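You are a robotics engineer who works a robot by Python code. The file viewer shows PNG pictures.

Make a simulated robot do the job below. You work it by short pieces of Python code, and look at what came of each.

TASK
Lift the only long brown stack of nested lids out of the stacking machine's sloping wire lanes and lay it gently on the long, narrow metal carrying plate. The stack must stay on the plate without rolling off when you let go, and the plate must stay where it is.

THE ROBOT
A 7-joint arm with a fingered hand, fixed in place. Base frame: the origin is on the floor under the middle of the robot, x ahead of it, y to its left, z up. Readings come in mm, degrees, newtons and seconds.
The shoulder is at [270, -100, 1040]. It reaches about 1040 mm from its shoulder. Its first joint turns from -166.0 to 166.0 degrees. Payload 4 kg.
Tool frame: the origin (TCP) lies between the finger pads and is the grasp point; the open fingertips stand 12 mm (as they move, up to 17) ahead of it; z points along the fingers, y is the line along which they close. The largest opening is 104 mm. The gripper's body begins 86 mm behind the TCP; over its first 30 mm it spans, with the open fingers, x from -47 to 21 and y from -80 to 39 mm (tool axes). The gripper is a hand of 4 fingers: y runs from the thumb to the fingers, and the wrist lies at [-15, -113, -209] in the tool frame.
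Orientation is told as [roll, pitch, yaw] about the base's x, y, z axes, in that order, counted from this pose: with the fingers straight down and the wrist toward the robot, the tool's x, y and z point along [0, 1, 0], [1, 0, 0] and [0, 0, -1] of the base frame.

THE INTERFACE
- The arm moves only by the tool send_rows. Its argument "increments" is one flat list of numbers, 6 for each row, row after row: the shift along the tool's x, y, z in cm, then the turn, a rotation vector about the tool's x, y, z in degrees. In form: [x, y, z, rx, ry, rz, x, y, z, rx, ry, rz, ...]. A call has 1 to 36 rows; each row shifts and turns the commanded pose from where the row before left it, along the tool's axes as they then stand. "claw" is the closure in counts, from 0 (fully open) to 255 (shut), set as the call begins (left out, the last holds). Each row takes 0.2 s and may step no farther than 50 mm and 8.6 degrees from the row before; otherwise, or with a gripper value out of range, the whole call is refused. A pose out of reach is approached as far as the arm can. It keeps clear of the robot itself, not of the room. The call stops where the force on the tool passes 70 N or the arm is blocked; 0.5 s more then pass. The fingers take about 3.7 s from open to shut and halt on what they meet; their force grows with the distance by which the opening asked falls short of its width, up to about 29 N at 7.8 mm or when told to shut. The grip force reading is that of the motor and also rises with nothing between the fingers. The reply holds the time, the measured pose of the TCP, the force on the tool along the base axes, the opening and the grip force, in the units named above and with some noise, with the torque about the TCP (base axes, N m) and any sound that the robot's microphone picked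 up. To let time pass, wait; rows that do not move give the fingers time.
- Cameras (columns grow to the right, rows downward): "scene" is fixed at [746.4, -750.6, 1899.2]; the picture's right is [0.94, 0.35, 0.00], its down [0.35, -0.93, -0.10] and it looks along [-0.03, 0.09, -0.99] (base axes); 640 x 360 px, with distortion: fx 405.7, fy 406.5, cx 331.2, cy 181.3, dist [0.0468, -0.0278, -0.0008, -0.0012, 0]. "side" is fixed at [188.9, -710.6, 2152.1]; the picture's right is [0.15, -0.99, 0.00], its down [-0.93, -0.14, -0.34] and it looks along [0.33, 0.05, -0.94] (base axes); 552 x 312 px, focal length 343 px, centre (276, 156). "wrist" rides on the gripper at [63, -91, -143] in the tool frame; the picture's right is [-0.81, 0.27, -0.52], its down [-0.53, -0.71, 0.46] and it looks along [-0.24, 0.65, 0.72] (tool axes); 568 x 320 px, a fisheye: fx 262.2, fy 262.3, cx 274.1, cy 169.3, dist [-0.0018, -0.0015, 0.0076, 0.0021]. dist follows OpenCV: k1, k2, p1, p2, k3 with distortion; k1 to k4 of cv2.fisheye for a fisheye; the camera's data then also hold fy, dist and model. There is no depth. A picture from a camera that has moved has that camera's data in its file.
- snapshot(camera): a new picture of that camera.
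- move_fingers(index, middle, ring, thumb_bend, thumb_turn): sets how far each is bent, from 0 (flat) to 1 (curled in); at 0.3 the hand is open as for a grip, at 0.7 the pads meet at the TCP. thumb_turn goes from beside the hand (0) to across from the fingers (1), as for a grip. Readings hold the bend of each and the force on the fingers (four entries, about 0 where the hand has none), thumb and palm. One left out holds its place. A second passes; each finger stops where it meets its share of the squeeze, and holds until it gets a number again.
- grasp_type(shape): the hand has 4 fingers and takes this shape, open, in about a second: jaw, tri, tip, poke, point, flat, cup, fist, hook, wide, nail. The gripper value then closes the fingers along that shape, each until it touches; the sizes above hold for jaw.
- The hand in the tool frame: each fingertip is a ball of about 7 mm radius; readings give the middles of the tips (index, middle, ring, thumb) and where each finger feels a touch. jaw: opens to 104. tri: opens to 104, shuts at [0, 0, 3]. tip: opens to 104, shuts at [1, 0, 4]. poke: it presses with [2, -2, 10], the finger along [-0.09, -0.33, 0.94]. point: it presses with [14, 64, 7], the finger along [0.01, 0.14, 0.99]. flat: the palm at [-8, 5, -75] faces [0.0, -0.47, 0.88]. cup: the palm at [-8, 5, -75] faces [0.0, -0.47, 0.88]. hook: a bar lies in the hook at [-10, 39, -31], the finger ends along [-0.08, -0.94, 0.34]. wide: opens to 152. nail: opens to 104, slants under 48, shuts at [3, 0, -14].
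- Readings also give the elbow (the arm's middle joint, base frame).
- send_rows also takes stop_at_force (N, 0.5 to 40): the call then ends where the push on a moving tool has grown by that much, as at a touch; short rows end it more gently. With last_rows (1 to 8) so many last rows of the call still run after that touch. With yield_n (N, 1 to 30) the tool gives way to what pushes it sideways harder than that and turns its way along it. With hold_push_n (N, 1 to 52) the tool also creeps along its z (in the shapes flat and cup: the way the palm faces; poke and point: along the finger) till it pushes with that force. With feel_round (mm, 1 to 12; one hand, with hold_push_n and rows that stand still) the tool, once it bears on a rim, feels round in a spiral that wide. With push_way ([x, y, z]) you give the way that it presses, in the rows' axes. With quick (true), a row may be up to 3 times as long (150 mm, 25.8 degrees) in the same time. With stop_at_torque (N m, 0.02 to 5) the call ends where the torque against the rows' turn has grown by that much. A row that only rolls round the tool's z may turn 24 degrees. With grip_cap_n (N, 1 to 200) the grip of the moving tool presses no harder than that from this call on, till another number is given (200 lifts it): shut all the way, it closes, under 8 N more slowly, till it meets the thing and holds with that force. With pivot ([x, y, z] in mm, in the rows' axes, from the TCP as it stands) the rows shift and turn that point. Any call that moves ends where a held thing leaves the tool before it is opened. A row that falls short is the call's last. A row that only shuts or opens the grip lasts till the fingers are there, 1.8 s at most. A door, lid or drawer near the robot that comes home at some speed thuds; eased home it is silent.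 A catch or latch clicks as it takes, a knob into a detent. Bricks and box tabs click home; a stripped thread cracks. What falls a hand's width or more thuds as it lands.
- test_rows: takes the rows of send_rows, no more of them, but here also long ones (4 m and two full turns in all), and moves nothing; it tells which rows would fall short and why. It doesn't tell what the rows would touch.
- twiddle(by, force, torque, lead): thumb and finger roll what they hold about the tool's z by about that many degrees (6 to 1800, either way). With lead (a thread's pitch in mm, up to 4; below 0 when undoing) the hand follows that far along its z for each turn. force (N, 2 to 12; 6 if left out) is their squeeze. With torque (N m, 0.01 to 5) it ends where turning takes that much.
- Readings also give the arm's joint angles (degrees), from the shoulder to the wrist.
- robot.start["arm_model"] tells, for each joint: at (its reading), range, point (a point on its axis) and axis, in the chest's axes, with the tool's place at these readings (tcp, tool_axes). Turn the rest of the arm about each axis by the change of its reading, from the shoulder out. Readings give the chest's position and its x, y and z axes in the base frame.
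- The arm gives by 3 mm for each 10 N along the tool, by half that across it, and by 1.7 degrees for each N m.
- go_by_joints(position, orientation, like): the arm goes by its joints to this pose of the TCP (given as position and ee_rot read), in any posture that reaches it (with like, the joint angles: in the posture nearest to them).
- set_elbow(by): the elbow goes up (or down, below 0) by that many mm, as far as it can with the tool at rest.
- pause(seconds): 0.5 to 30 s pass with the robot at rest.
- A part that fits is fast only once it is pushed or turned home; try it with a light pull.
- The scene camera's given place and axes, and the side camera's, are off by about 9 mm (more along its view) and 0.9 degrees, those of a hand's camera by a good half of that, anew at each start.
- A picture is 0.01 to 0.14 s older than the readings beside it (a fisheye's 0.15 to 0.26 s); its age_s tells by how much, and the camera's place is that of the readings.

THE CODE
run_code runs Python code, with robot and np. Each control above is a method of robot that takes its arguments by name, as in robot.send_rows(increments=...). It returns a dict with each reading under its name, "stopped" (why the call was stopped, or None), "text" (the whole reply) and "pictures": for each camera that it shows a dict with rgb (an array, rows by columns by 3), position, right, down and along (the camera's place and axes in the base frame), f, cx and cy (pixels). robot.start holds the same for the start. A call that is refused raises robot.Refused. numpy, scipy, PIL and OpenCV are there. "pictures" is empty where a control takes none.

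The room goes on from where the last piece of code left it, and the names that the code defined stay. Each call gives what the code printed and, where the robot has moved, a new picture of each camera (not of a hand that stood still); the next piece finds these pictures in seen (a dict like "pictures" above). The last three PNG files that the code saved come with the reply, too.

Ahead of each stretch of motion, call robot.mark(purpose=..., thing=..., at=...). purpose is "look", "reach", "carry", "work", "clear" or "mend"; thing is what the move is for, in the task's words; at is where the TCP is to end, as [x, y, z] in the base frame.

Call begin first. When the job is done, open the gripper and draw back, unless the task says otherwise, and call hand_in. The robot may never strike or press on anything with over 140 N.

Request:
begin()

```text
The code runs in /workdir/runs/start0.
time_s: 0.0
position: [220.9, -483.1, 977.4]
ee_rot: [0.1, 0.0, 0.0]
ft_force: [-1.3, -0.3, -0.2]
moment: [-0.01, -0.01, 0.01]
finger_gap: 103.6
finger_force: 0.1
shape: jaw
bend: [0.3, 0.3, 0.3, 0.3, 0.97]
finger forces: [0.1, 0.1, 0.0, 0.0, 0.1, 0.1]
fingertips: [[5.8, 57.7, 2.9], [-11.3, 59.2, 3.7], [-28.1, 58.9, 0.4], [0.4, -58.7, 2.1]]
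joint angles: [113.2, 14.7, 0.8, 123.0, 38.0, 64.0, -136.2]
elbow: [212.0, -235.3, 1441.5]
chest position: [271.5, -2.6, 1037.7]
chest axes: [[1.0, -0.0002, -0.0011], [0.0002, 1.0, 0.0017], [0.0011, -0.0017, 1.0]]
at 0 s; pictures: scene, wrist, side
```

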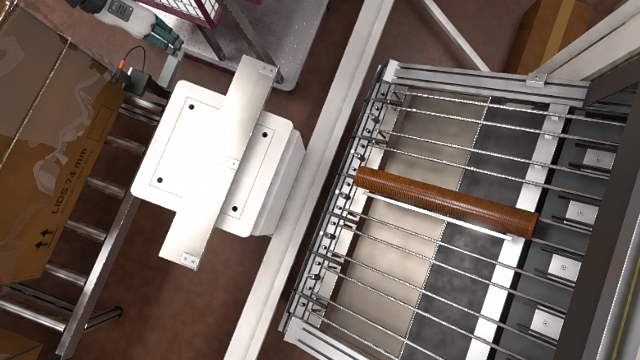

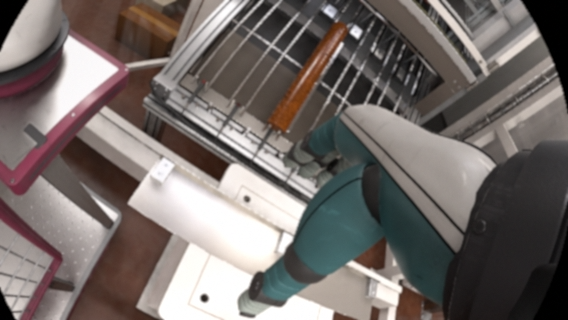

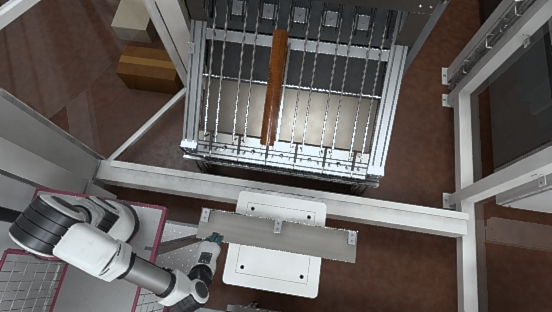

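```python
import cv2, pprint
from PIL import Image
s=robot.start
print(s.keys())
for k,v in s['pictures'].items():
    print(k,{a:(b if a!='rgb' else b.shape) for a,b in v.items()})
pprint.pprint(s['arm_model'])
P0=s['pictures']
def save(rgb,name,box=None,sc=3):
    if box: rgb=rgb[box[1]:box[3],box[0]:box[2]]
    Image.fromarray(cv2.resize(rgb,None,fx=sc,fy=sc,interpolation=cv2.INTER_CUBIC)).save(name)
for k in P0: save(P0[k]['rgb'],k+'0.png')
```

```text
dict_keys(['stopped', 'text', 'time_s', 'position', 'ee_rot', 'ft_force', 'moment', 'finger_gap', 'finger_force', 'shape', 'bend', 'finger forces', 'fingertips', 'joint angles', 'elbow', 'chest position', 'chest axes', 'pictures', 'arm_model'])
scene {'position': array([ 746.4, -750.6, 1899.2]), 'right': array([0.9365, 0.3506, 0.    ]), 'down': array([ 0.3488, -0.9319, -0.0995]), 'along': array([-0.0349,  0.0932, -0.995 ]), 'f': 405.7, 'cx': 331.2, 'cy': 181.3, 'fy': 406.5, 'dist': array([ 0.0468, -0.0278, -0.0008, -0.0012,  0.    ]), 'model': 'radial', 'age_s': 0.048, 'rgb': (360, 640, 3)}
wrist {'position': array([ 129. , -419.9, 1121.9]), 'right': array([ 0.2742, -0.8119,  0.5154]), 'down': array([-0.7142, -0.5308, -0.4564]), 'along': array([ 0.6441, -0.243 , -0.7253]), 'f': 262.2, 'cx': 274.1, 'cy': 169.3, 'fy': 262.3, 'dist': array([-0.0018, -0.0015,  0.0076,  0.0021]), 'model': 'fisheye', 'age_s': 0.205, 'rgb': (320, 568, 3)}
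side {'position': array([ 188.9, -710.6, 2152.1]), 'right': array([ 0.1524, -0.9883,  0.    ]), 'down': array([-0.9301, -0.1434, -0.338 ]), 'along': array([ 0.3341,  0.0515, -0.9411]), 'f': 342.6, 'cx': 276.0, 'cy': 156.0, 'age_s': 0.026, 'rgb': (312, 552, 3)}
{'at': [113.16, 14.72, 0.76, 123.02, 38.04, 64.0, -136.19],
 'axis': [[0.0011, -0.0017, -1.0],
          [0.9194, -0.3933, 0.0017],
          [-0.101, -0.232, 0.9675],
          [0.9243, -0.3815, 0.005],
          [-0.2535, -0.6239, -0.7393],
          [0.5522, -0.7208, 0.4189],
          [0.6028, -0.002, -0.7979]],
 'point': [[-1.0, -98.5, -142.8],
           [-1.2, -98.2, 1.2],
           [-14.0, -127.8, 124.2],
           [-58.7, -232.4, 401.2],
           [-100.6, -334.8, 339.2],
           [-165.5, -494.3, 150.2],
           [-123.3, -494.5, 94.4]],
 'range': [[-164.0, 164.0],
           [-84.0, 118.0],
           [-147.0, 147.0],
           [2.0, 147.0],
           [-164.0, 164.0],
           [-115.0, 115.0],
           [-172.0, 172.0]],
 'slides': [False, False, False, False, False, False, False],
 'tcp': [-51.7, -479.8, -58.9],
 'tool_axes': [[0.0002, 1.0, -0.0024],
               [1.0, -0.0002, 0.0012],
               [0.0012, -0.0024, -1.0]]}
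at 0 s; pictures: scene0.png, wrist0.png, side0.png
```

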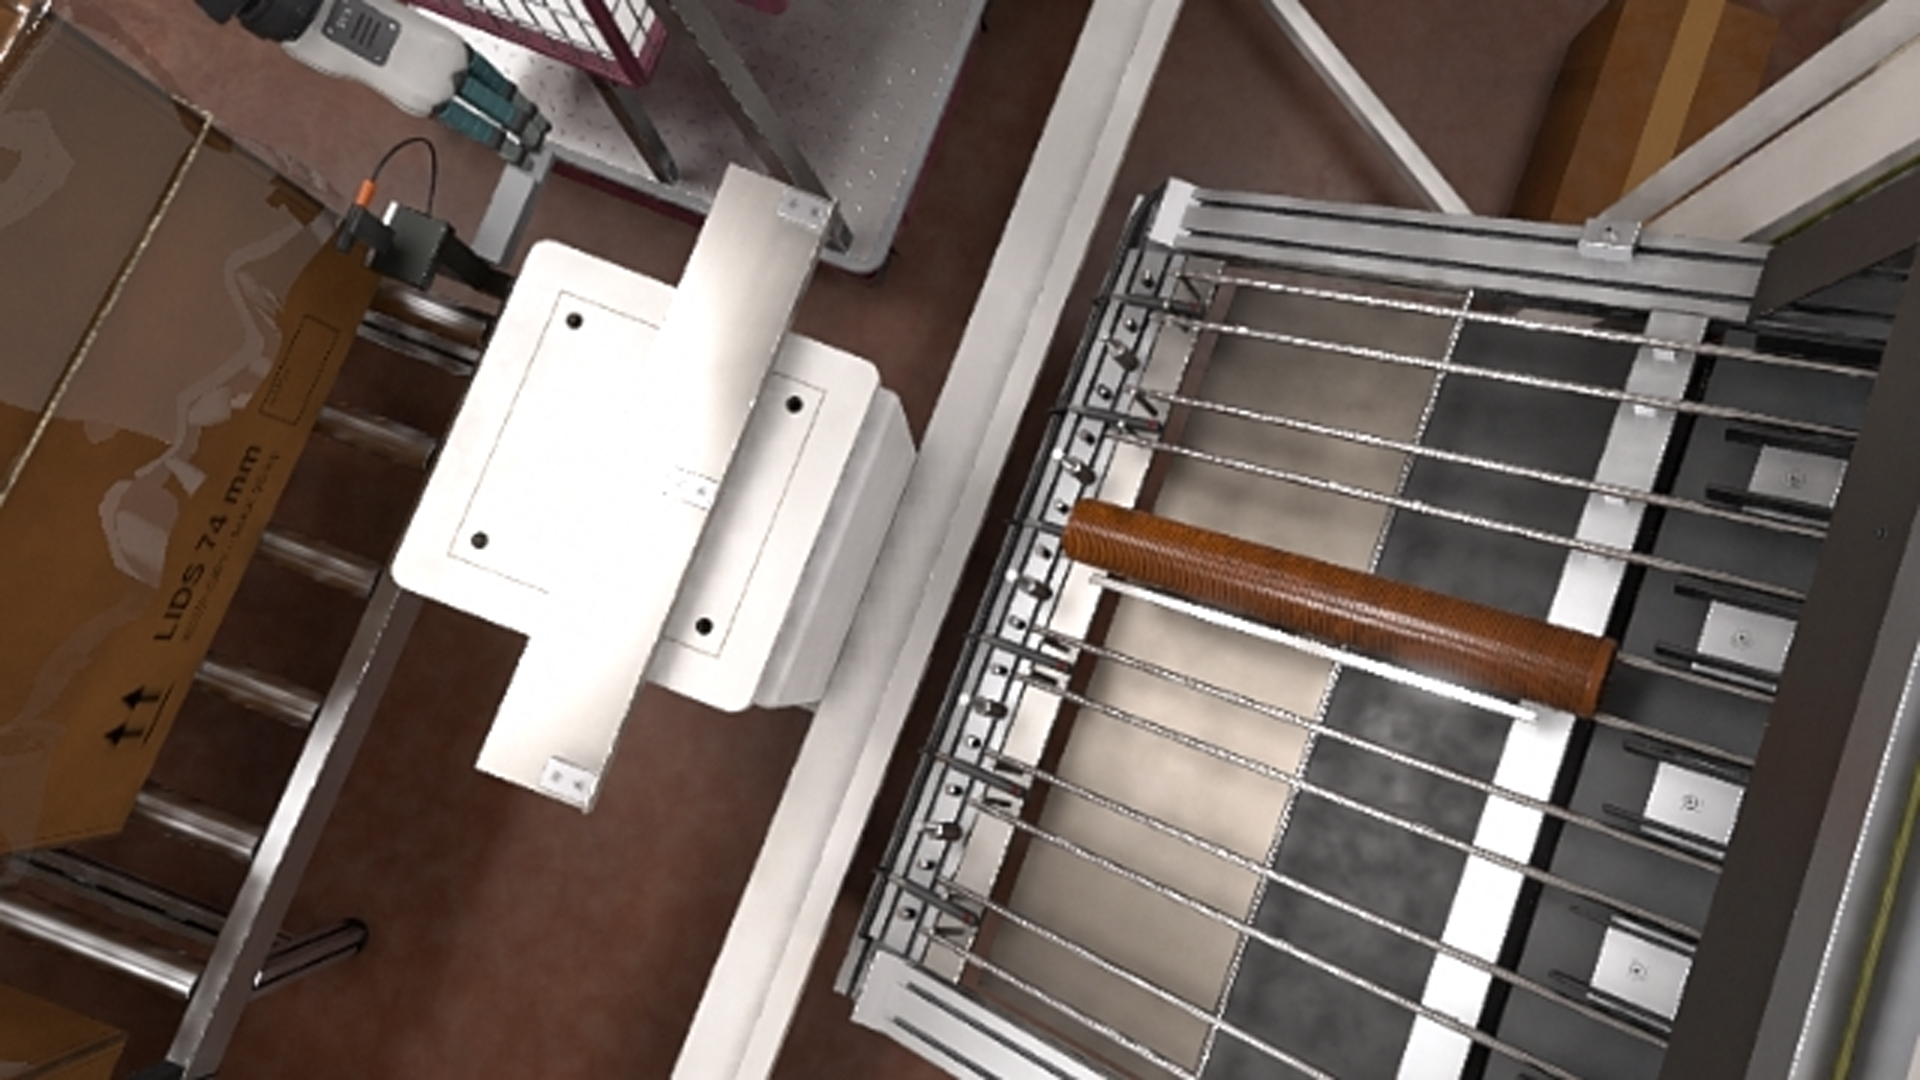

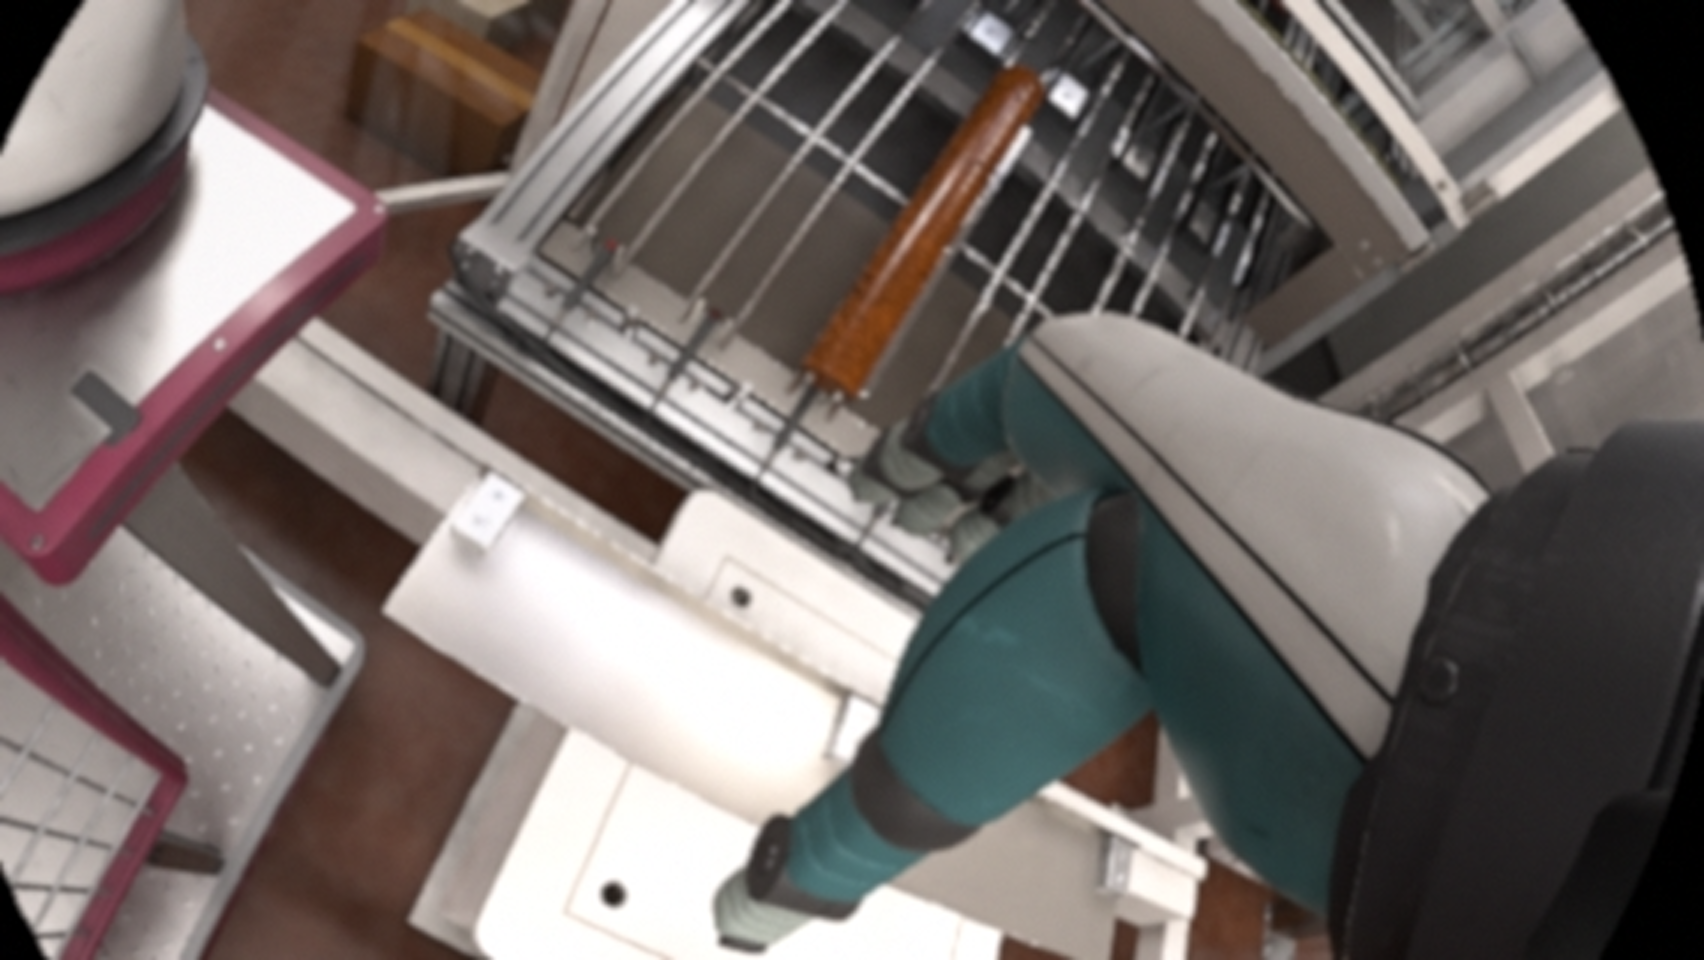

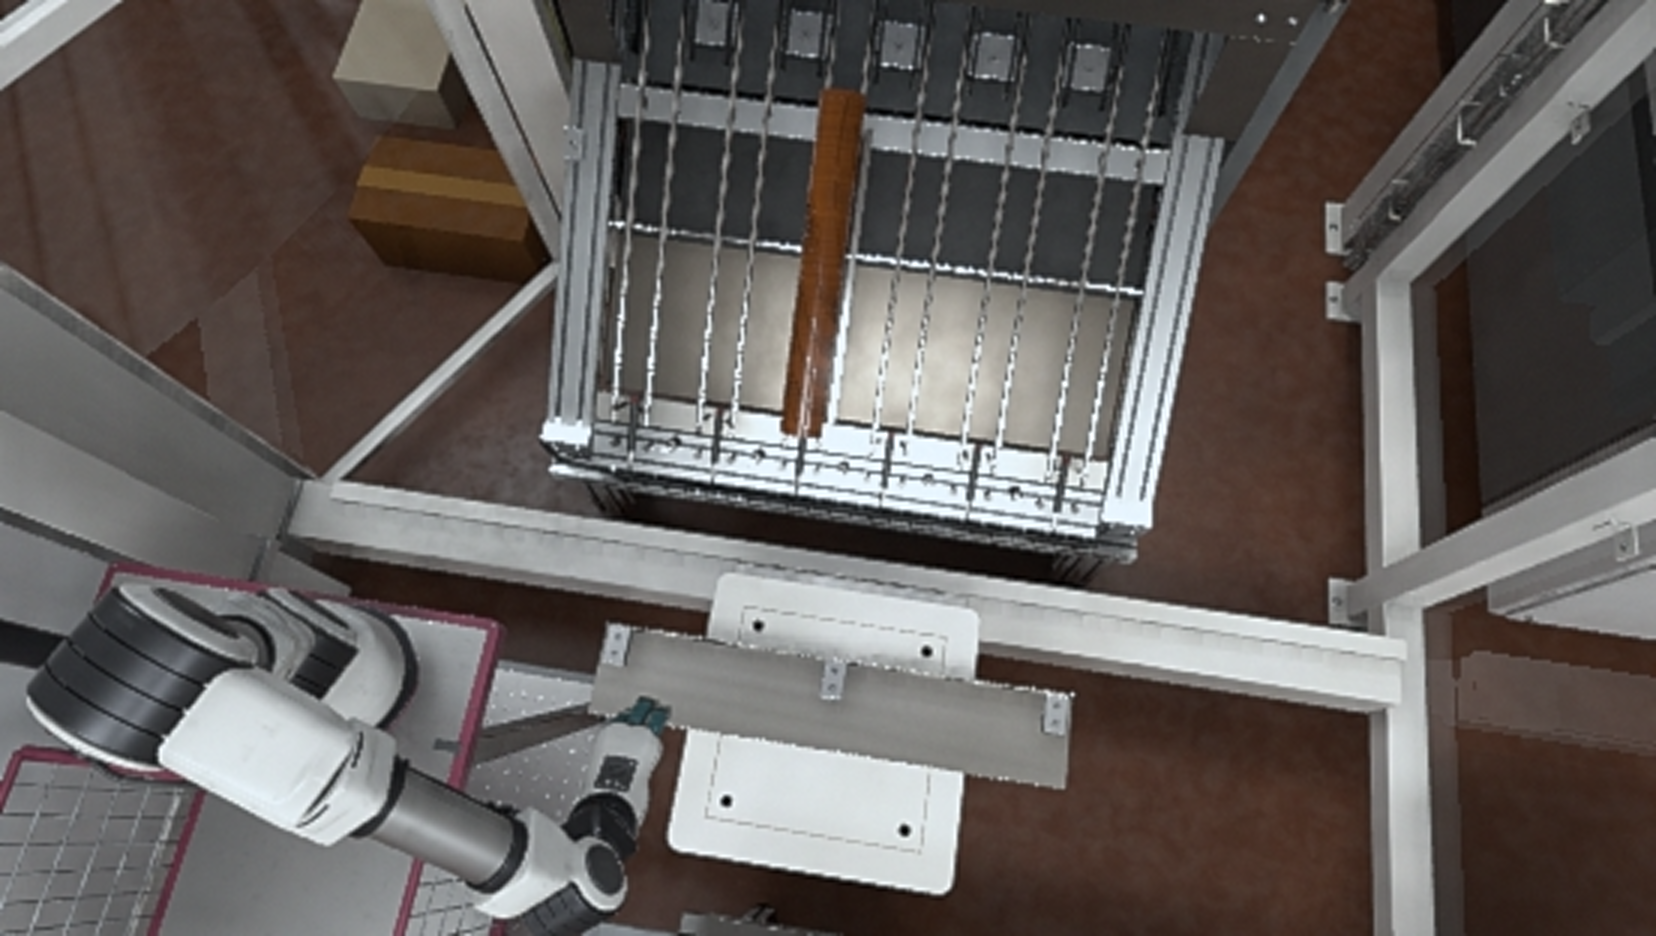

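```python
def crop(rgb,name,box,sc=8,gam=1.0,grid=10):
    r=rgb[box[1]:box[3],box[0]:box[2]]
    r=(255*(r/255.)**gam).astype(np.uint8)
    im=cv2.resize(r,None,fx=sc,fy=sc,interpolation=cv2.INTER_CUBIC).copy()
    for x in range((box[0]+grid-1)//grid*grid,box[2],grid):
        X=int((x-box[0]+.5)*sc); cv2.line(im,(X,0),(X,8),(0,255,0),1); cv2.putText(im,str(x),(X-12,20),0,0.4,(0,255,0),1)
    for y in range((box[1]+grid-1)//grid*grid,box[3],grid):
        Y=int((y-box[1]+.5)*sc); cv2.line(im,(0,Y),(8,Y),(0,255,0),1); cv2.putText(im,str(y),(10,Y+4),0,0.4,(0,255,0),1)
    Image.fromarray(im).save(name)
crop(P0['scene']['rgb'],'a.png',(120,40,320,280),5,gam=3)
crop(P0['side']['rgb'],'b.png',(185,180,375,305),8,gam=1.3)
crop(P0['wrist']['rgb'],'c.png',(115,140,415,320),6,gam=2.5)
```

```text
at 0 s; pictures: a.png, b.png, c.png
```

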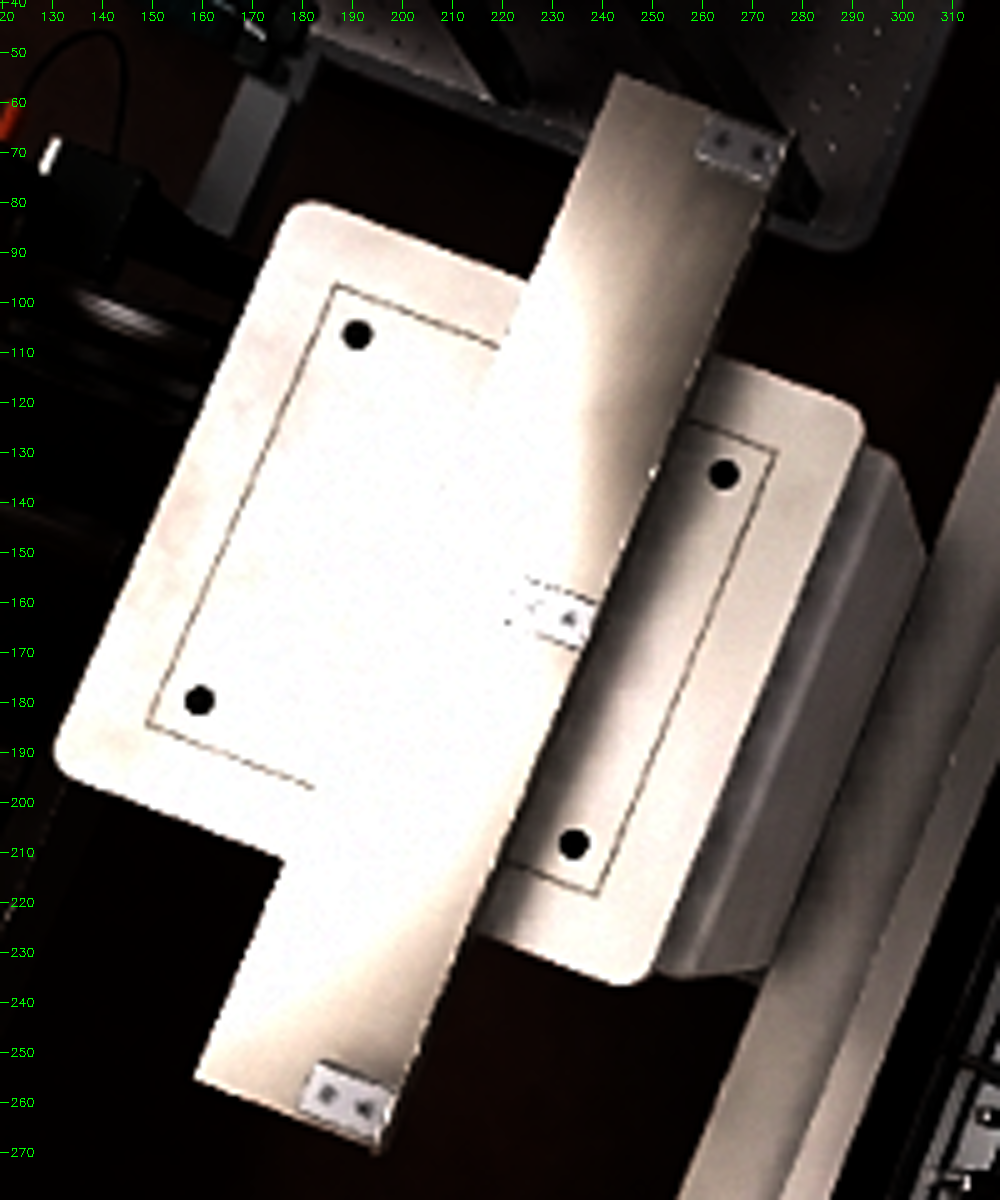

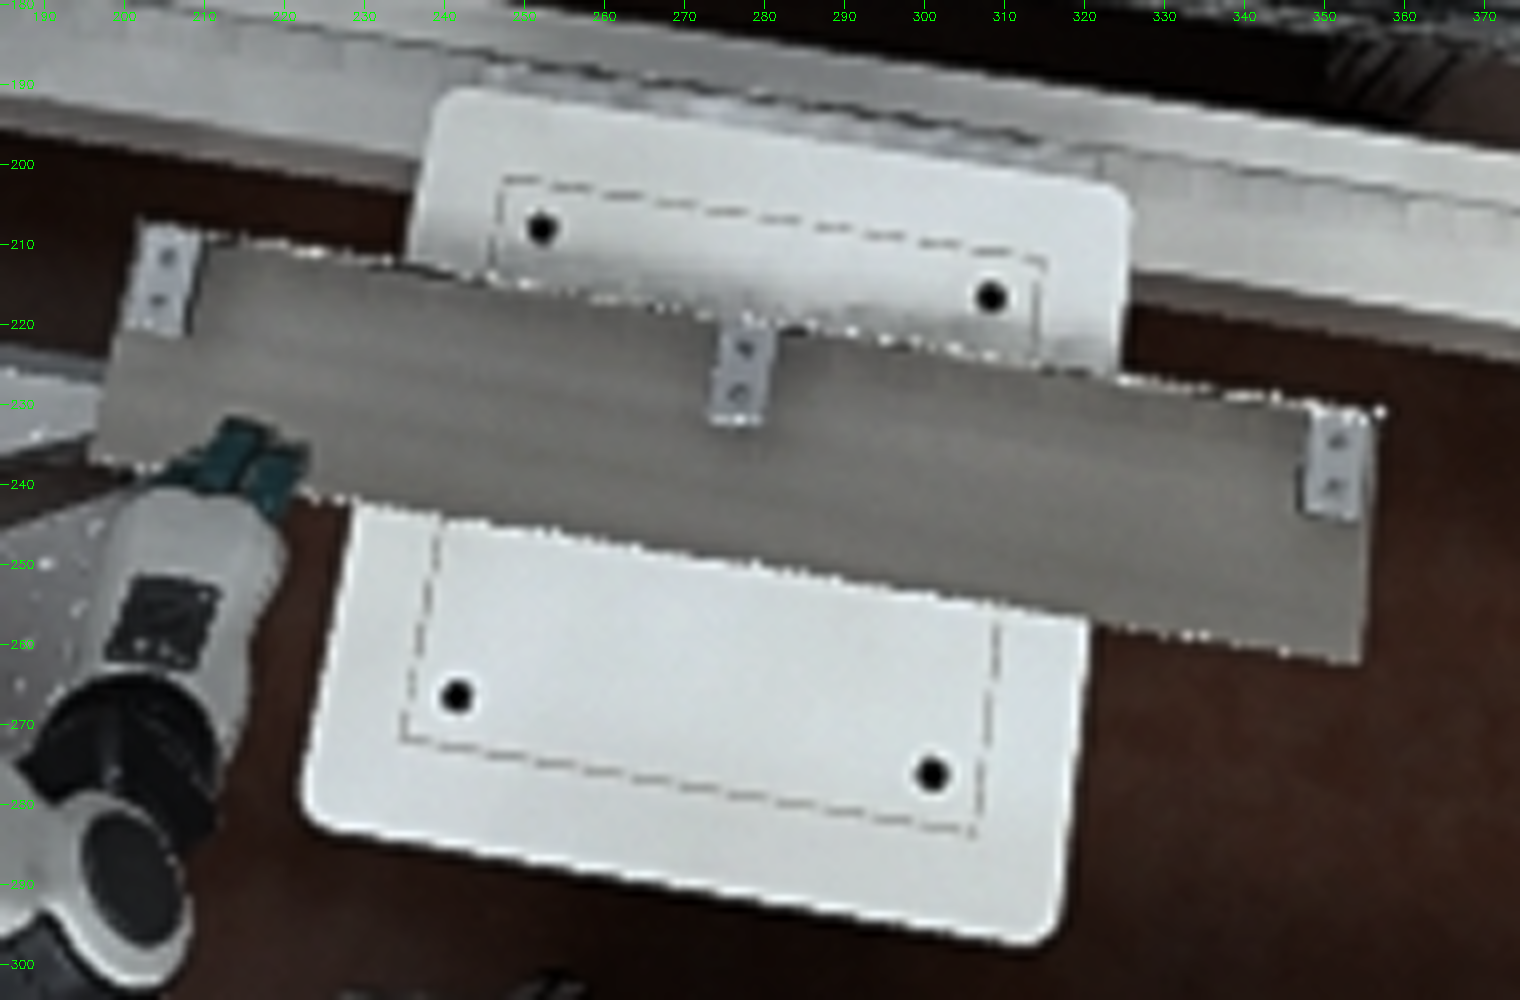

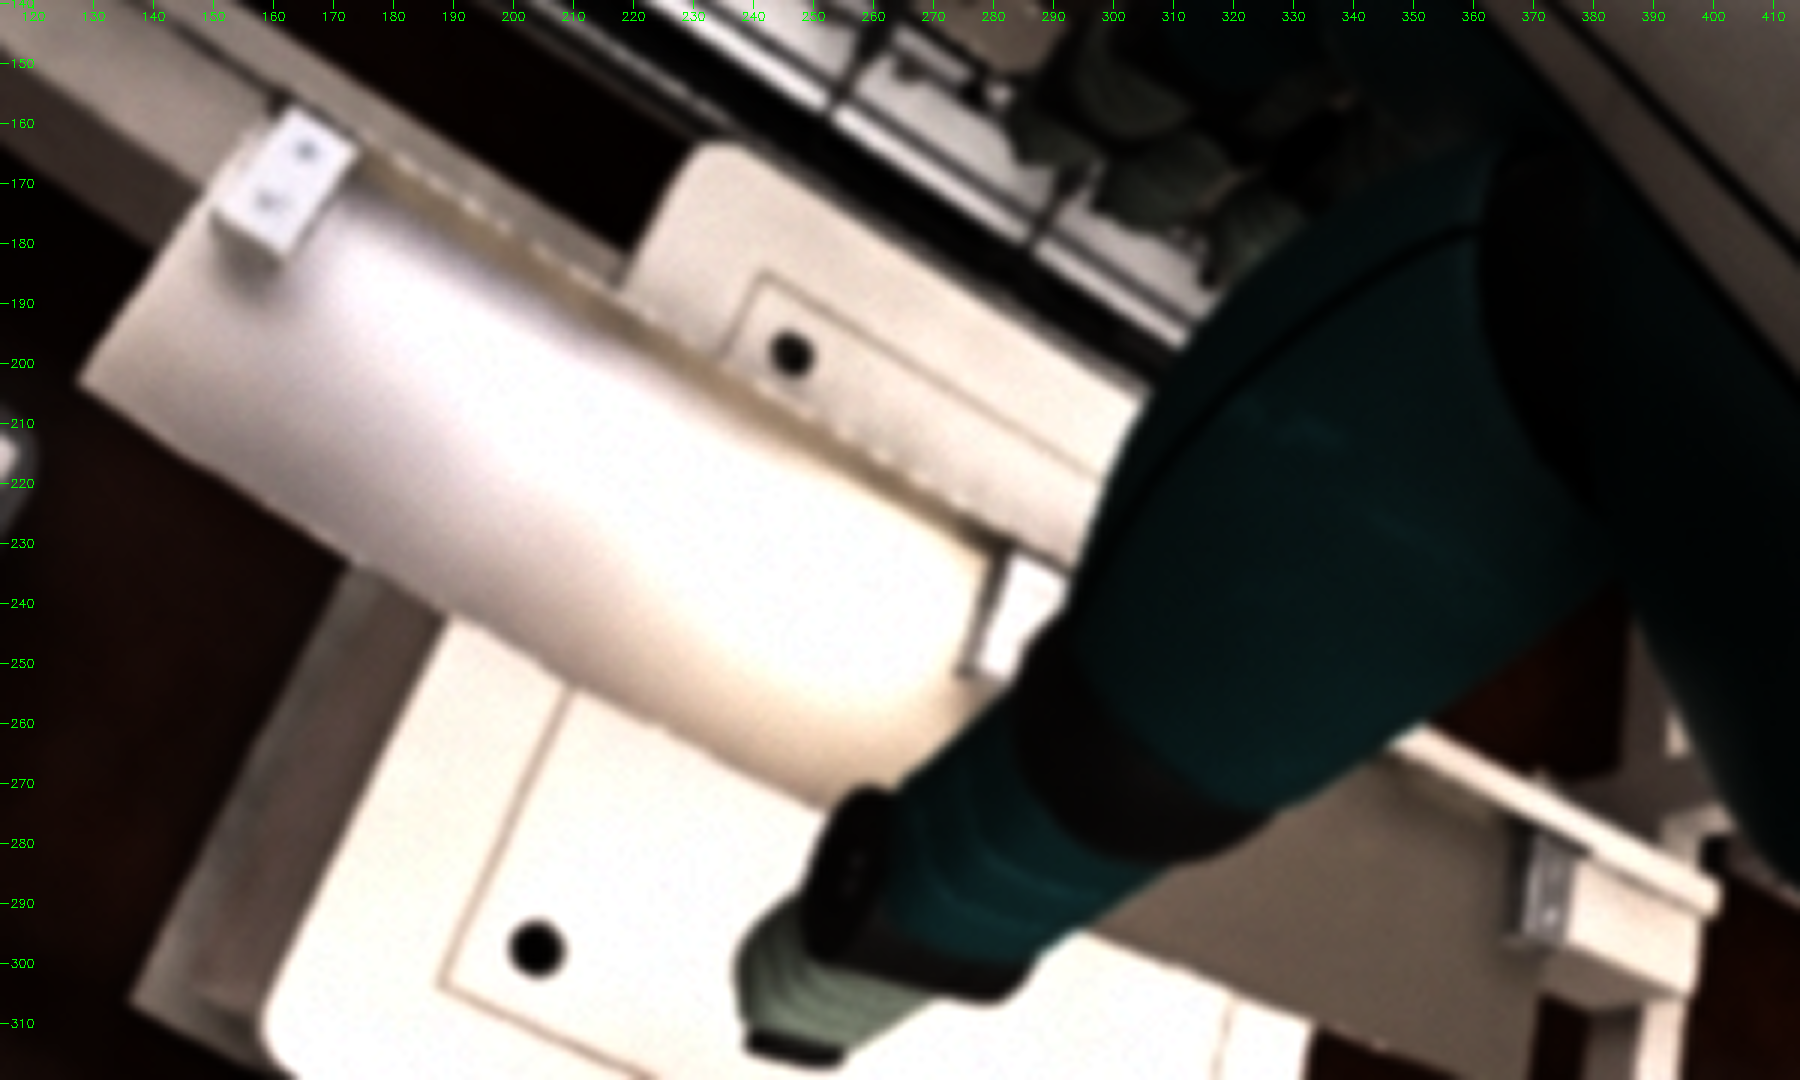

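```python
crop(P0['scene']['rgb'],'a.png',(325,135,565,275),7,gam=0.9)
crop(P0['side']['rgb'],'b.png',(225,10,335,175),7,gam=0.9)
crop(P0['wrist']['rgb'],'c.png',(225,0,405,175),7,gam=0.9)
```

```text
at 0 s; pictures: a.png, b.png, c.png
```

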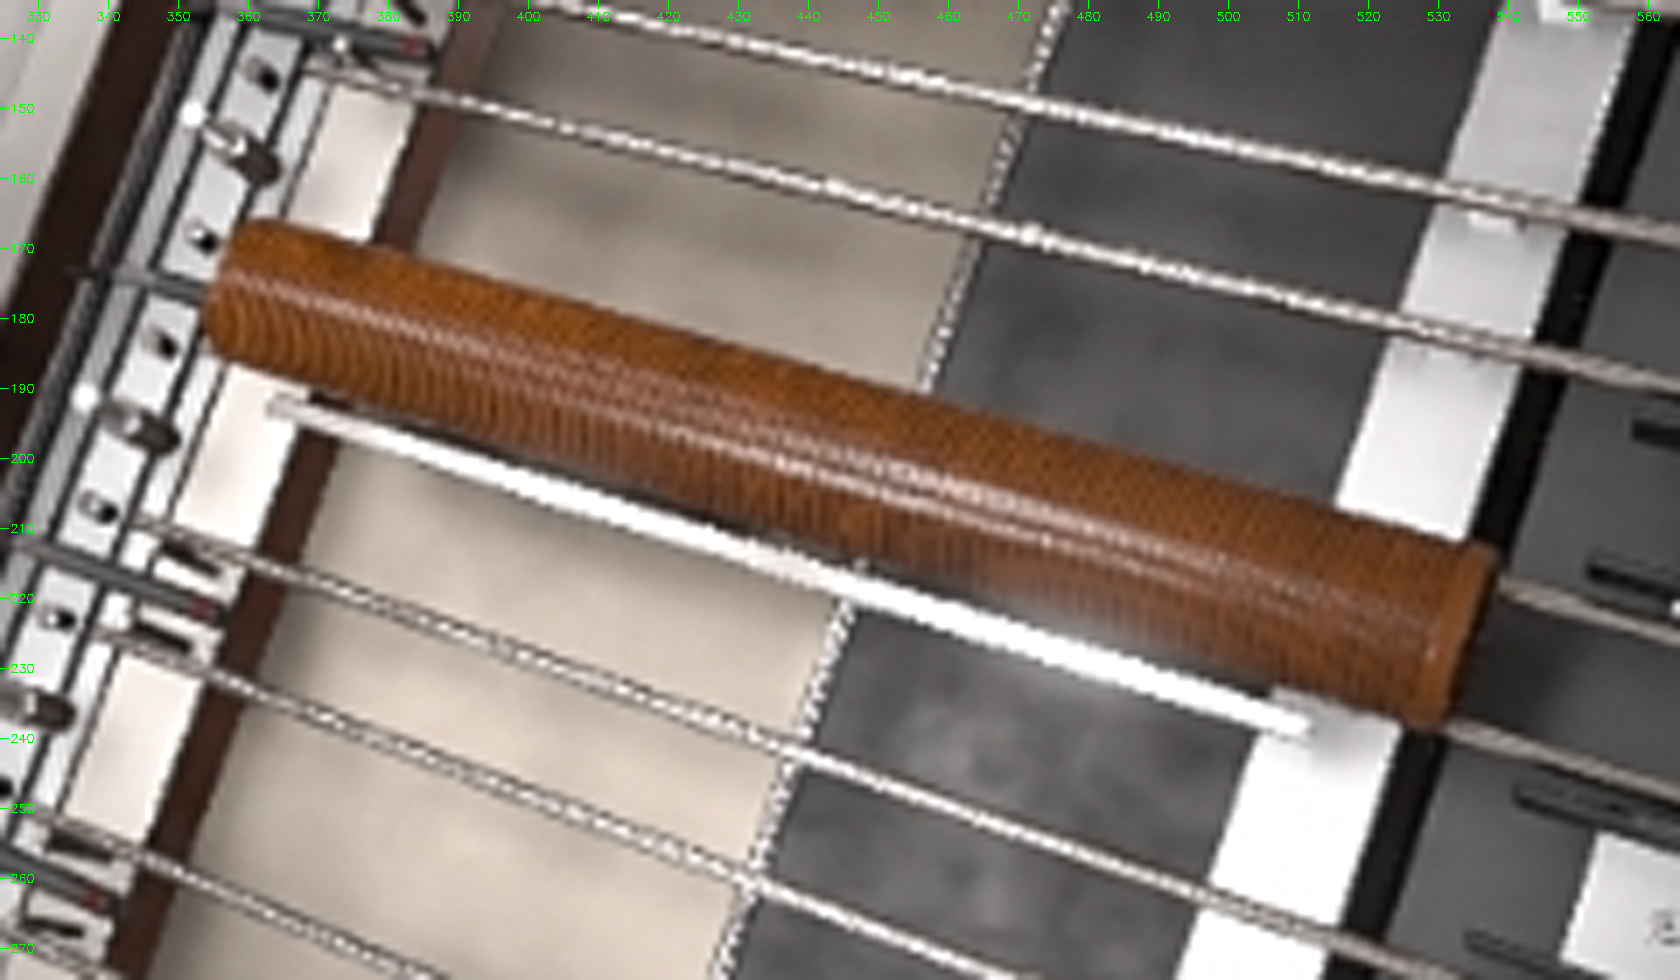

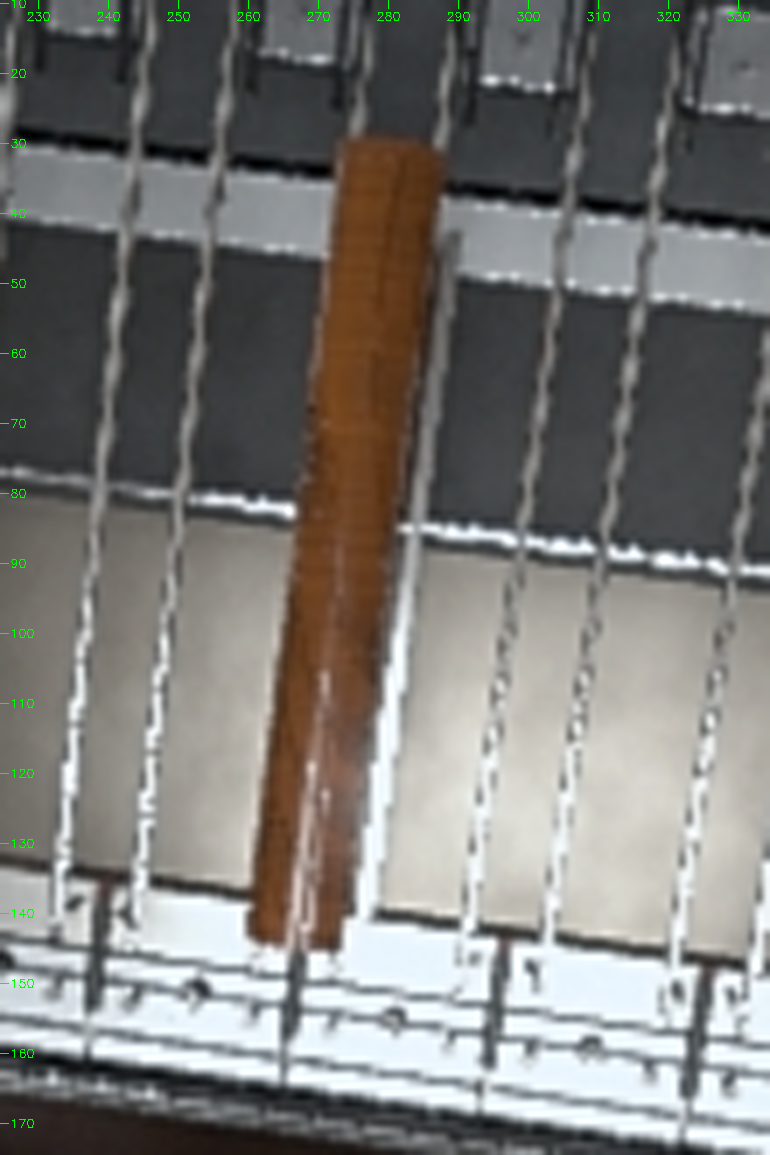

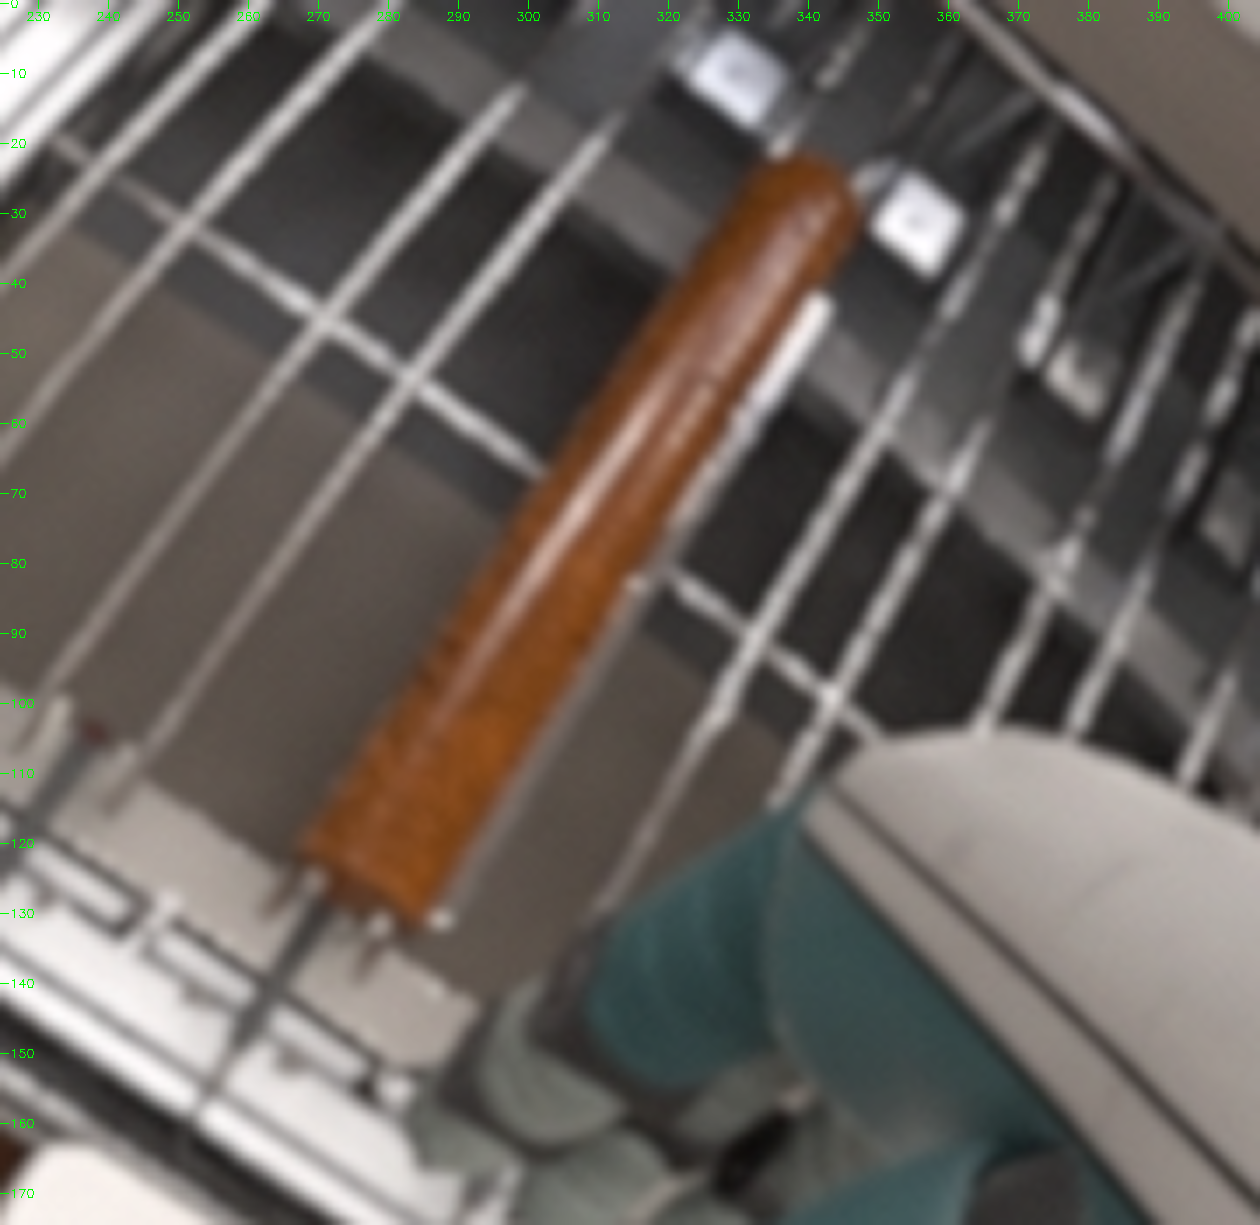

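```python
from scipy.spatial.transform import Rotation as Rot
from scipy.optimize import least_squares
def camR(c): 
    R=np.array([c['right'],c['down'],c['along']],float).T
    u,_,vt=np.linalg.svd(R); return u@vt
def K(c): return np.array([[c['f'],0,c['cx']],[0,c.get('fy',c['f']),c['cy']],[0,0,1.]])
def proj(c,X,d=None):
    X=np.atleast_2d(np.array(X,float)); R=camR(c); p=np.array(c['position'],float)
    if d is not None: p=p+R@d[:3]; R=R@Rot.from_rotvec(np.radians(d[3:])).as_matrix()
    Y=(X-p)@R
    m=c.get('model')
    if m=='fisheye':
        r=np.hypot(Y[:,0],Y[:,1]); th=np.arctan2(r,Y[:,2]); k=c['dist']
        td=th*(1+k[0]*th**2+k[1]*th**4+k[2]*th**6+k[3]*th**8)
        x=Y[:,0]/r*td; y=Y[:,1]/r*td
    else:
        x=Y[:,0]/Y[:,2]; y=Y[:,1]/Y[:,2]
        if m=='radial':
            k1,k2,p1,p2,k3=c['dist']; r2=x*x+y*y; f=1+k1*r2+k2*r2**2+k3*r2**3
            x,y=x*f+2*p1*x*y+p2*(r2+2*x*x), y*f+p1*(r2+2*y*y)+2*p2*x*y
    return np.c_[c['f']*x+c['cx'],c.get('fy',c['f'])*y+c['cy']]
def ray(c,uv,d=None):
    R=camR(c); p=np.array(c['position'],float)
    if d is not None: p=p+R@d[:3]; R=R@Rot.from_rotvec(np.radians(d[3:])).as_matrix()
    uv=np.array(uv,float).reshape(1,1,2); m=c.get('model')
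    if m=='fisheye': n=cv2.fisheye.undistortPoints(uv,K(c),np.array(c['dist'],float))
    elif m=='radial': n=cv2.undistortPoints(uv,K(c),np.array(c['dist'],float))
    else: n=cv2.undistortPoints(uv,K(c),None)
    v=R@np.r_[n.ravel(),1]; return p,v/np.linalg.norm(v)
def tri(obs,cams,D={}):
    A=np.zeros((3,3));b=np.zeros(3)
    for k,uv in obs.items():
        p,v=ray(cams[k],uv,D.get(k)); M=np.eye(3)-np.outer(v,v); A+=M;b+=M@p
    X=np.linalg.solve(A,b)
    return X,{k:np.round(proj(cams[k],X,D.get(k))[0]-uv,1) for k,uv in obs.items()}
def blob(rgb,uv,r=5):
    g=rgb.astype(float).mean(2); x,y=int(round(uv[0])),int(round(uv[1]))
    w=g[y-r:y+r+1,x-r:x+r+1]; w=np.clip(np.percentile(w,80)*0.75-w,0,None)
    yy,xx=np.mgrid[y-r:y+r+1,x-r:x+r+1]; return (round((w*xx).sum()/w.sum(),2),round((w*yy).sum()/w.sum(),2))
C={'scene':P0['scene'],'side':P0['side'],'w0':P0['wrist']}
def B(**o): return {k:blob(C[k]['rgb'],uv,{'scene':5,'side':4}.get(k,7)) for k,uv in o.items()}
pts={
'd_far_l':B(scene=(264,134),side=(252,208),w0=(246.5,198.5)),
'd_near_l':B(scene=(191,106.5),side=(241.5,266.5),w0=(204,297.7)),
'd_far_r':B(scene=(234,208.5),side=(308.4,216.6)),
'd_near_r':B(scene=(159.4,179.5),side=(301,276.4)),
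'pl_near_l':dict(scene=(243.2,54),side=(195.4,236.7),w0=(127.3,203)),
'pl_near_r':dict(scene=(158.2,255),side=(354.5,262.3)),
'b1a':dict(scene=(271.2,70),side=(205.4,211.6),w0=(165.5,164.6)),
'b1b':dict(scene=(264,67.3),side=(204.3,217.1),w0=(158.8,173.1)),
'b2a':dict(scene=(233.4,163.2),side=(277.6,223)),
'b3a':dict(scene=(192.6,261.2),side=(351.8,234.6)),
'b3b':dict(scene=(185,258.3),side=(351.2,240.3)),
'rail_far':dict(scene=(511,238.3),side=(289.3,42.5),w0=(342,42)),
'rail_near':dict(scene=(363,192.3),w0=(287.5,130.8)),
'st_far':dict(scene=(533.5,225.5),side=(280.8,31),w0=(339.5,28)),
'st_near':dict(scene=(359,175.5),side=(266.6,143.5),w0=(276,126)),
'red2':dict(scene=(383.7,141.2),w0=(238,104.3),side=(239.5,135.5)),
'sq2':dict(scene=(580.5,212),w0=(330.3,10.5),side=(269,11)),
'sq3':dict(scene=(563.3,267),w0=(355.7,31),side=(299.3,14.5)),
}
np.set_printoptions(precision=1,suppress=True,linewidth=160)
for n,o in pts.items(): print(n,*tri(o,C))
```

```text
d_far_l [ 457.1 -558.6  618.9] {'scene': array([ 3.5, -0.6]), 'side': array([-0.6,  2.7]), 'w0': array([ 3.4, -0.1])}
d_near_l [ 206.6 -557.3  621.6] {'scene': array([ 3.3, -0.9]), 'side': array([-0.7,  2.2]), 'w0': array([4.4, 0.9])}
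d_far_r [ 458.9 -811.8  674.6] {'scene': array([ 0.3, -0.7]), 'side': array([0.5, 0.1])}
d_near_r [ 214.6 -811.9  666.9] {'scene': array([ 0.2, -0.4]), 'side': array([0.3, 0.1])}
pl_near_l [ 296.8 -339.3  629. ] {'scene': array([ 2.1, -1.3]), 'side': array([-0.1,  2.4]), 'w0': array([ 3.3, -1. ])}
pl_near_r [  302.4 -1019.8   675.8] {'scene': array([-0.1,  0.2]), 'side': array([-0.1, -0. ])}
b1a [ 406.5 -361.6  645.1] {'scene': array([ 2.7, -1. ]), 'side': array([-0.2,  2.7]), 'w0': array([ 3.2, -0.9])}
b1b [ 381.9 -361.2  644.5] {'scene': array([ 2.7, -1.1]), 'side': array([-0.4,  2.8]), 'w0': array([ 3.7, -0.8])}
b2a [ 410.6 -686.2  690.1] {'scene': array([ 0.4, -0.9]), 'side': array([0.7, 0.2])}
b3a [ 409.5 -996.5  697. ] {'scene': array([ 0. , -0.1]), 'side': array([0., 0.])}
b3b [ 385.9 -996.1  697.2] {'scene': array([ 0.1, -0.1]), 'side': array([0.1, 0. ])}
rail_far [1225.5 -614.   800.2] {'scene': array([ 6.4, -1. ]), 'side': array([-0.1,  3.6]), 'w0': array([1.7, 0.3])}
rail_near [ 814.1 -613.7  552.5] {'scene': array([ 1.7, -2. ]), 'w0': array([1.5, 2. ])}
st_far [1254.9 -568.2  835.3] {'scene': array([ 6.6, -0.4]), 'side': array([-0.2,  3.8]), 'w0': array([ 1.4, -0. ])}
st_near [ 792.1 -567.4  568.4] {'scene': array([ 4.6, -1. ]), 'side': array([-0.6,  3.2]), 'w0': array([3. , 0.4])}
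red2 [ 831.5 -420.1  520.9] {'scene': array([ 4.2, -1. ]), 'w0': array([ 2.5, -0.3]), 'side': array([-0.2,  3.4])}
sq2 [1349.  -496.4  849.9] {'scene': array([ 6.9, -0.3]), 'w0': array([1.3, 0.1]), 'side': array([-0.4,  3.8])}
sq3 [1349.  -643.3  850.6] {'scene': array([ 7.2, -0.3]), 'w0': array([ 1.1, -0.1]), 'side': array([0.1, 4. ])}
at 0 s; pictures: none, as the robot has not moved
```

```python
def grp(k): return 'w' if k.startswith('w') else ('scene' if k.startswith('scene') else 'side')
def BA(pts,C,extra=None,sig={},known={}):
    names=list(pts); G=['scene','side','w']
    X0=np.array([tri(pts[n],C)[0] if len(pts[n])>1 else known[n][0] for n in names])
    pri={'scene':np.array([5,5,9,.52,.52,.52]),'side':np.array([5,5,9,.52,.52,.52]),'w':np.array([3,3,5,.3,.3,.3])}
    def un(x): return {g:x[6*i:6*i+6] for i,g in enumerate(G)}, dict(zip(names,x[18:].reshape(-1,3)))
    def f(x):
        D,X=un(x); r=[D[g]/pri[g] for g in G]
        for n in names:
            for k,uv in pts[n].items(): r.append((proj(C[k],X[n],D[grp(k)])[0]-uv)/sig.get(n,0.6))
            if n in known: r.append((X[n]-known[n][0])/known[n][1])
        if extra: r.append(np.array(extra(X)))
        return np.concatenate(r)
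    o=least_squares(f,np.r_[np.zeros(18),X0.ravel()],loss='soft_l1',f_scale=2,x_scale='jac')
    D,X=un(o.x); cov=np.linalg.inv(o.jac.T@o.jac); sd=np.sqrt(np.diag(cov)); _,S=un(sd)
    return D,X,S
sig={n:0.25 for n in pts if n.startswith('d_')}; sig.update(st_far=1.5,st_near=1.5,rail_far=1,rail_near=1)
def extra(X):
    z=[X[n][2] for n in ['d_far_l','d_near_l','d_far_r','d_near_r']]
    return list((np.array(z)-np.mean(z))/0.5)+[(X['pl_near_l'][2]-X['pl_near_r'][2])/1,(X['b1a'][2]-X['b3a'][2])/1,(X['sq2'][2]-X['sq3'][2])/1]
D,X,S=BA(pts,C,extra,sig)
print({k:np.round(v,2).tolist() for k,v in D.items()})
for n in X: print(n,X[n],S[n],{k:np.round(proj(C[k],X[n],D[grp(k)])[0]-uv,1) for k,uv in pts[n].items()})
R0=np.array([[0,1,0],[1,0,0],[0,0,-1.]]).T
def toolR(r): return Rot.from_euler('xyz',r['ee_rot'],degrees=True).as_matrix()@R0
tips=np.array(s['position'])+np.array(s['fingertips'])@toolR(s).T
for k in C: print(k,proj(C[k],tips).tolist(),proj(C[k],tips,D[grp(k)]))
crop(P0['scene']['rgb'],'a.png',(120,0,210,70),12,gam=0.7)
crop(P0['wrist']['rgb'],'c.png',(220,110,380,320),5,gam=0.7)
```

```text
{'scene': [4.3, 0.83, -4.09, 0.16, 0.49, -0.12], 'side': [-1.06, 3.14, 6.68, -0.43, -0.13, 0.21], 'w': [0.5, 0.4, -2.09, -0.16, -0.04, -0.03]}
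d_far_l [ 457.6 -555.1  606.2] [4.7 3.9 7. ] {'scene': array([0. , 0.1]), 'side': array([0., 0.]), 'w0': array([-0.1,  0. ])}
d_near_l [ 204.1 -553.7  606. ] [4.3 3.8 7. ] {'scene': array([-0. , -0.2]), 'side': array([ 0. , -0.1]), 'w0': array([0.1, 0. ])}
d_far_r [ 456.4 -810.2  606.1] [4.8 4.6 7. ] {'scene': array([ 0., -0.]), 'side': array([0., 0.])}
d_near_r [ 202.3 -809.5  606.1] [4.6 4.4 7. ] {'scene': array([-0. ,  0.1]), 'side': array([-0.1, -0. ])}
pl_near_l [ 296.1 -331.   607.3] [4.5 4.2 7.9] {'scene': array([-0.2,  0.1]), 'side': array([0.3, 0.1]), 'w0': array([-0.1, -0.2])}
pl_near_r [  292.4 -1027.6   607.3] [5.1 5.8 7.9] {'scene': array([0. , 0.2]), 'side': array([-0.3,  0.1])}
b1a [ 407.4 -355.1  629.2] [4.7 4.1 7.2] {'scene': array([-0.1,  0.1]), 'side': array([0.2, 0.1]), 'w0': array([-0.1, -0.2])}
b1b [ 382.4 -354.1  627.4] [4.6 4.1 7.4] {'scene': array([0.1, 0. ]), 'side': array([-0.1,  0.2]), 'w0': array([ 0.1, -0. ])}
b2a [ 406.2 -678.8  627.9] [ 4.9  4.3 10.4] {'scene': array([ 0., -0.]), 'side': array([0., 0.])}
b3a [  404.5 -1003.7   629.2] [5.1 5.7 7.3] {'scene': array([0. , 0.1]), 'side': array([-0.1,  0. ])}
b3b [  380.  -1003.1   630.9] [ 5.2  5.7 10.1] {'scene': array([-0.,  0.]), 'side': array([-0., -0.])}
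rail_far [1229.7 -612.1  792.1] [10.1  5.6  9.5] {'scene': array([ 0.2, -0.4]), 'side': array([ 0.2, -0.1]), 'w0': array([0.2, 0.5])}
rail_near [ 826.4 -611.2  542.2] [7.4 5.3 9.9] {'scene': array([ 0.2, -0.2]), 'w0': array([0.2, 0.3])}
st_far [1258.7 -565.5  828.2] [11.1  6.1 10.8] {'scene': array([0., 0.]), 'side': array([-0.,  0.]), 'w0': array([-0., -0.])}
st_near [ 794.6 -563.7  556.8] [ 7.9  5.6 11.3] {'scene': array([ 0.6, -0.4]), 'side': array([-0.3,  0.3]), 'w0': array([0.5, 0.5])}
red2 [ 835.  -414.9  507.6] [7.1 5.  9.4] {'scene': array([ 0.3, -0. ]), 'w0': array([ 0.2, -0. ]), 'side': array([-0.1,  0.6])}
sq2 [1353.7 -492.9  843.1] [11.   5.7  8.5] {'scene': array([-0.2,  0.2]), 'w0': array([-0., -0.]), 'side': array([-0.5, -0.3])}
sq3 [1353.7 -641.5  843.1] [11.   5.6  8.5] {'scene': array([-0. , -0.1]), 'w0': array([-0.2, -0.1]), 'side': array([ 0.4, -0.1])}
scene [[185.11536227239168, 41.98850686773841], [183.0748893611428, 48.9804173820788], [179.70024835241514, 54.87362463634069], [137.56820512260055, 26.56232108977926]] [[180.3  42.7]
 [178.2  49.7]
 [174.8  55.5]
 [132.7  27.1]]
side [[211.39190385289209, 239.74710198535885], [216.51403115718972, 240.116138191652], [221.25337309857952, 240.88600670722118], [205.24367361000282, 276.3204448651991]] [[212.5 236.8]
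 [217.7 237.1]
 [222.4 237.9]
 [206.6 273.4]]
w0 [[288.1351711142039, 158.31752884031522], [303.97393814979455, 168.45064159553488], [321.1841744450929, 177.29372293450007], [248.14079106533745, 297.7457838574208]] [[287.6 157.2]
 [303.3 167.3]
 [320.4 176.1]
 [247.7 294.9]]
at 0 s; pictures: a.png, c.png
```

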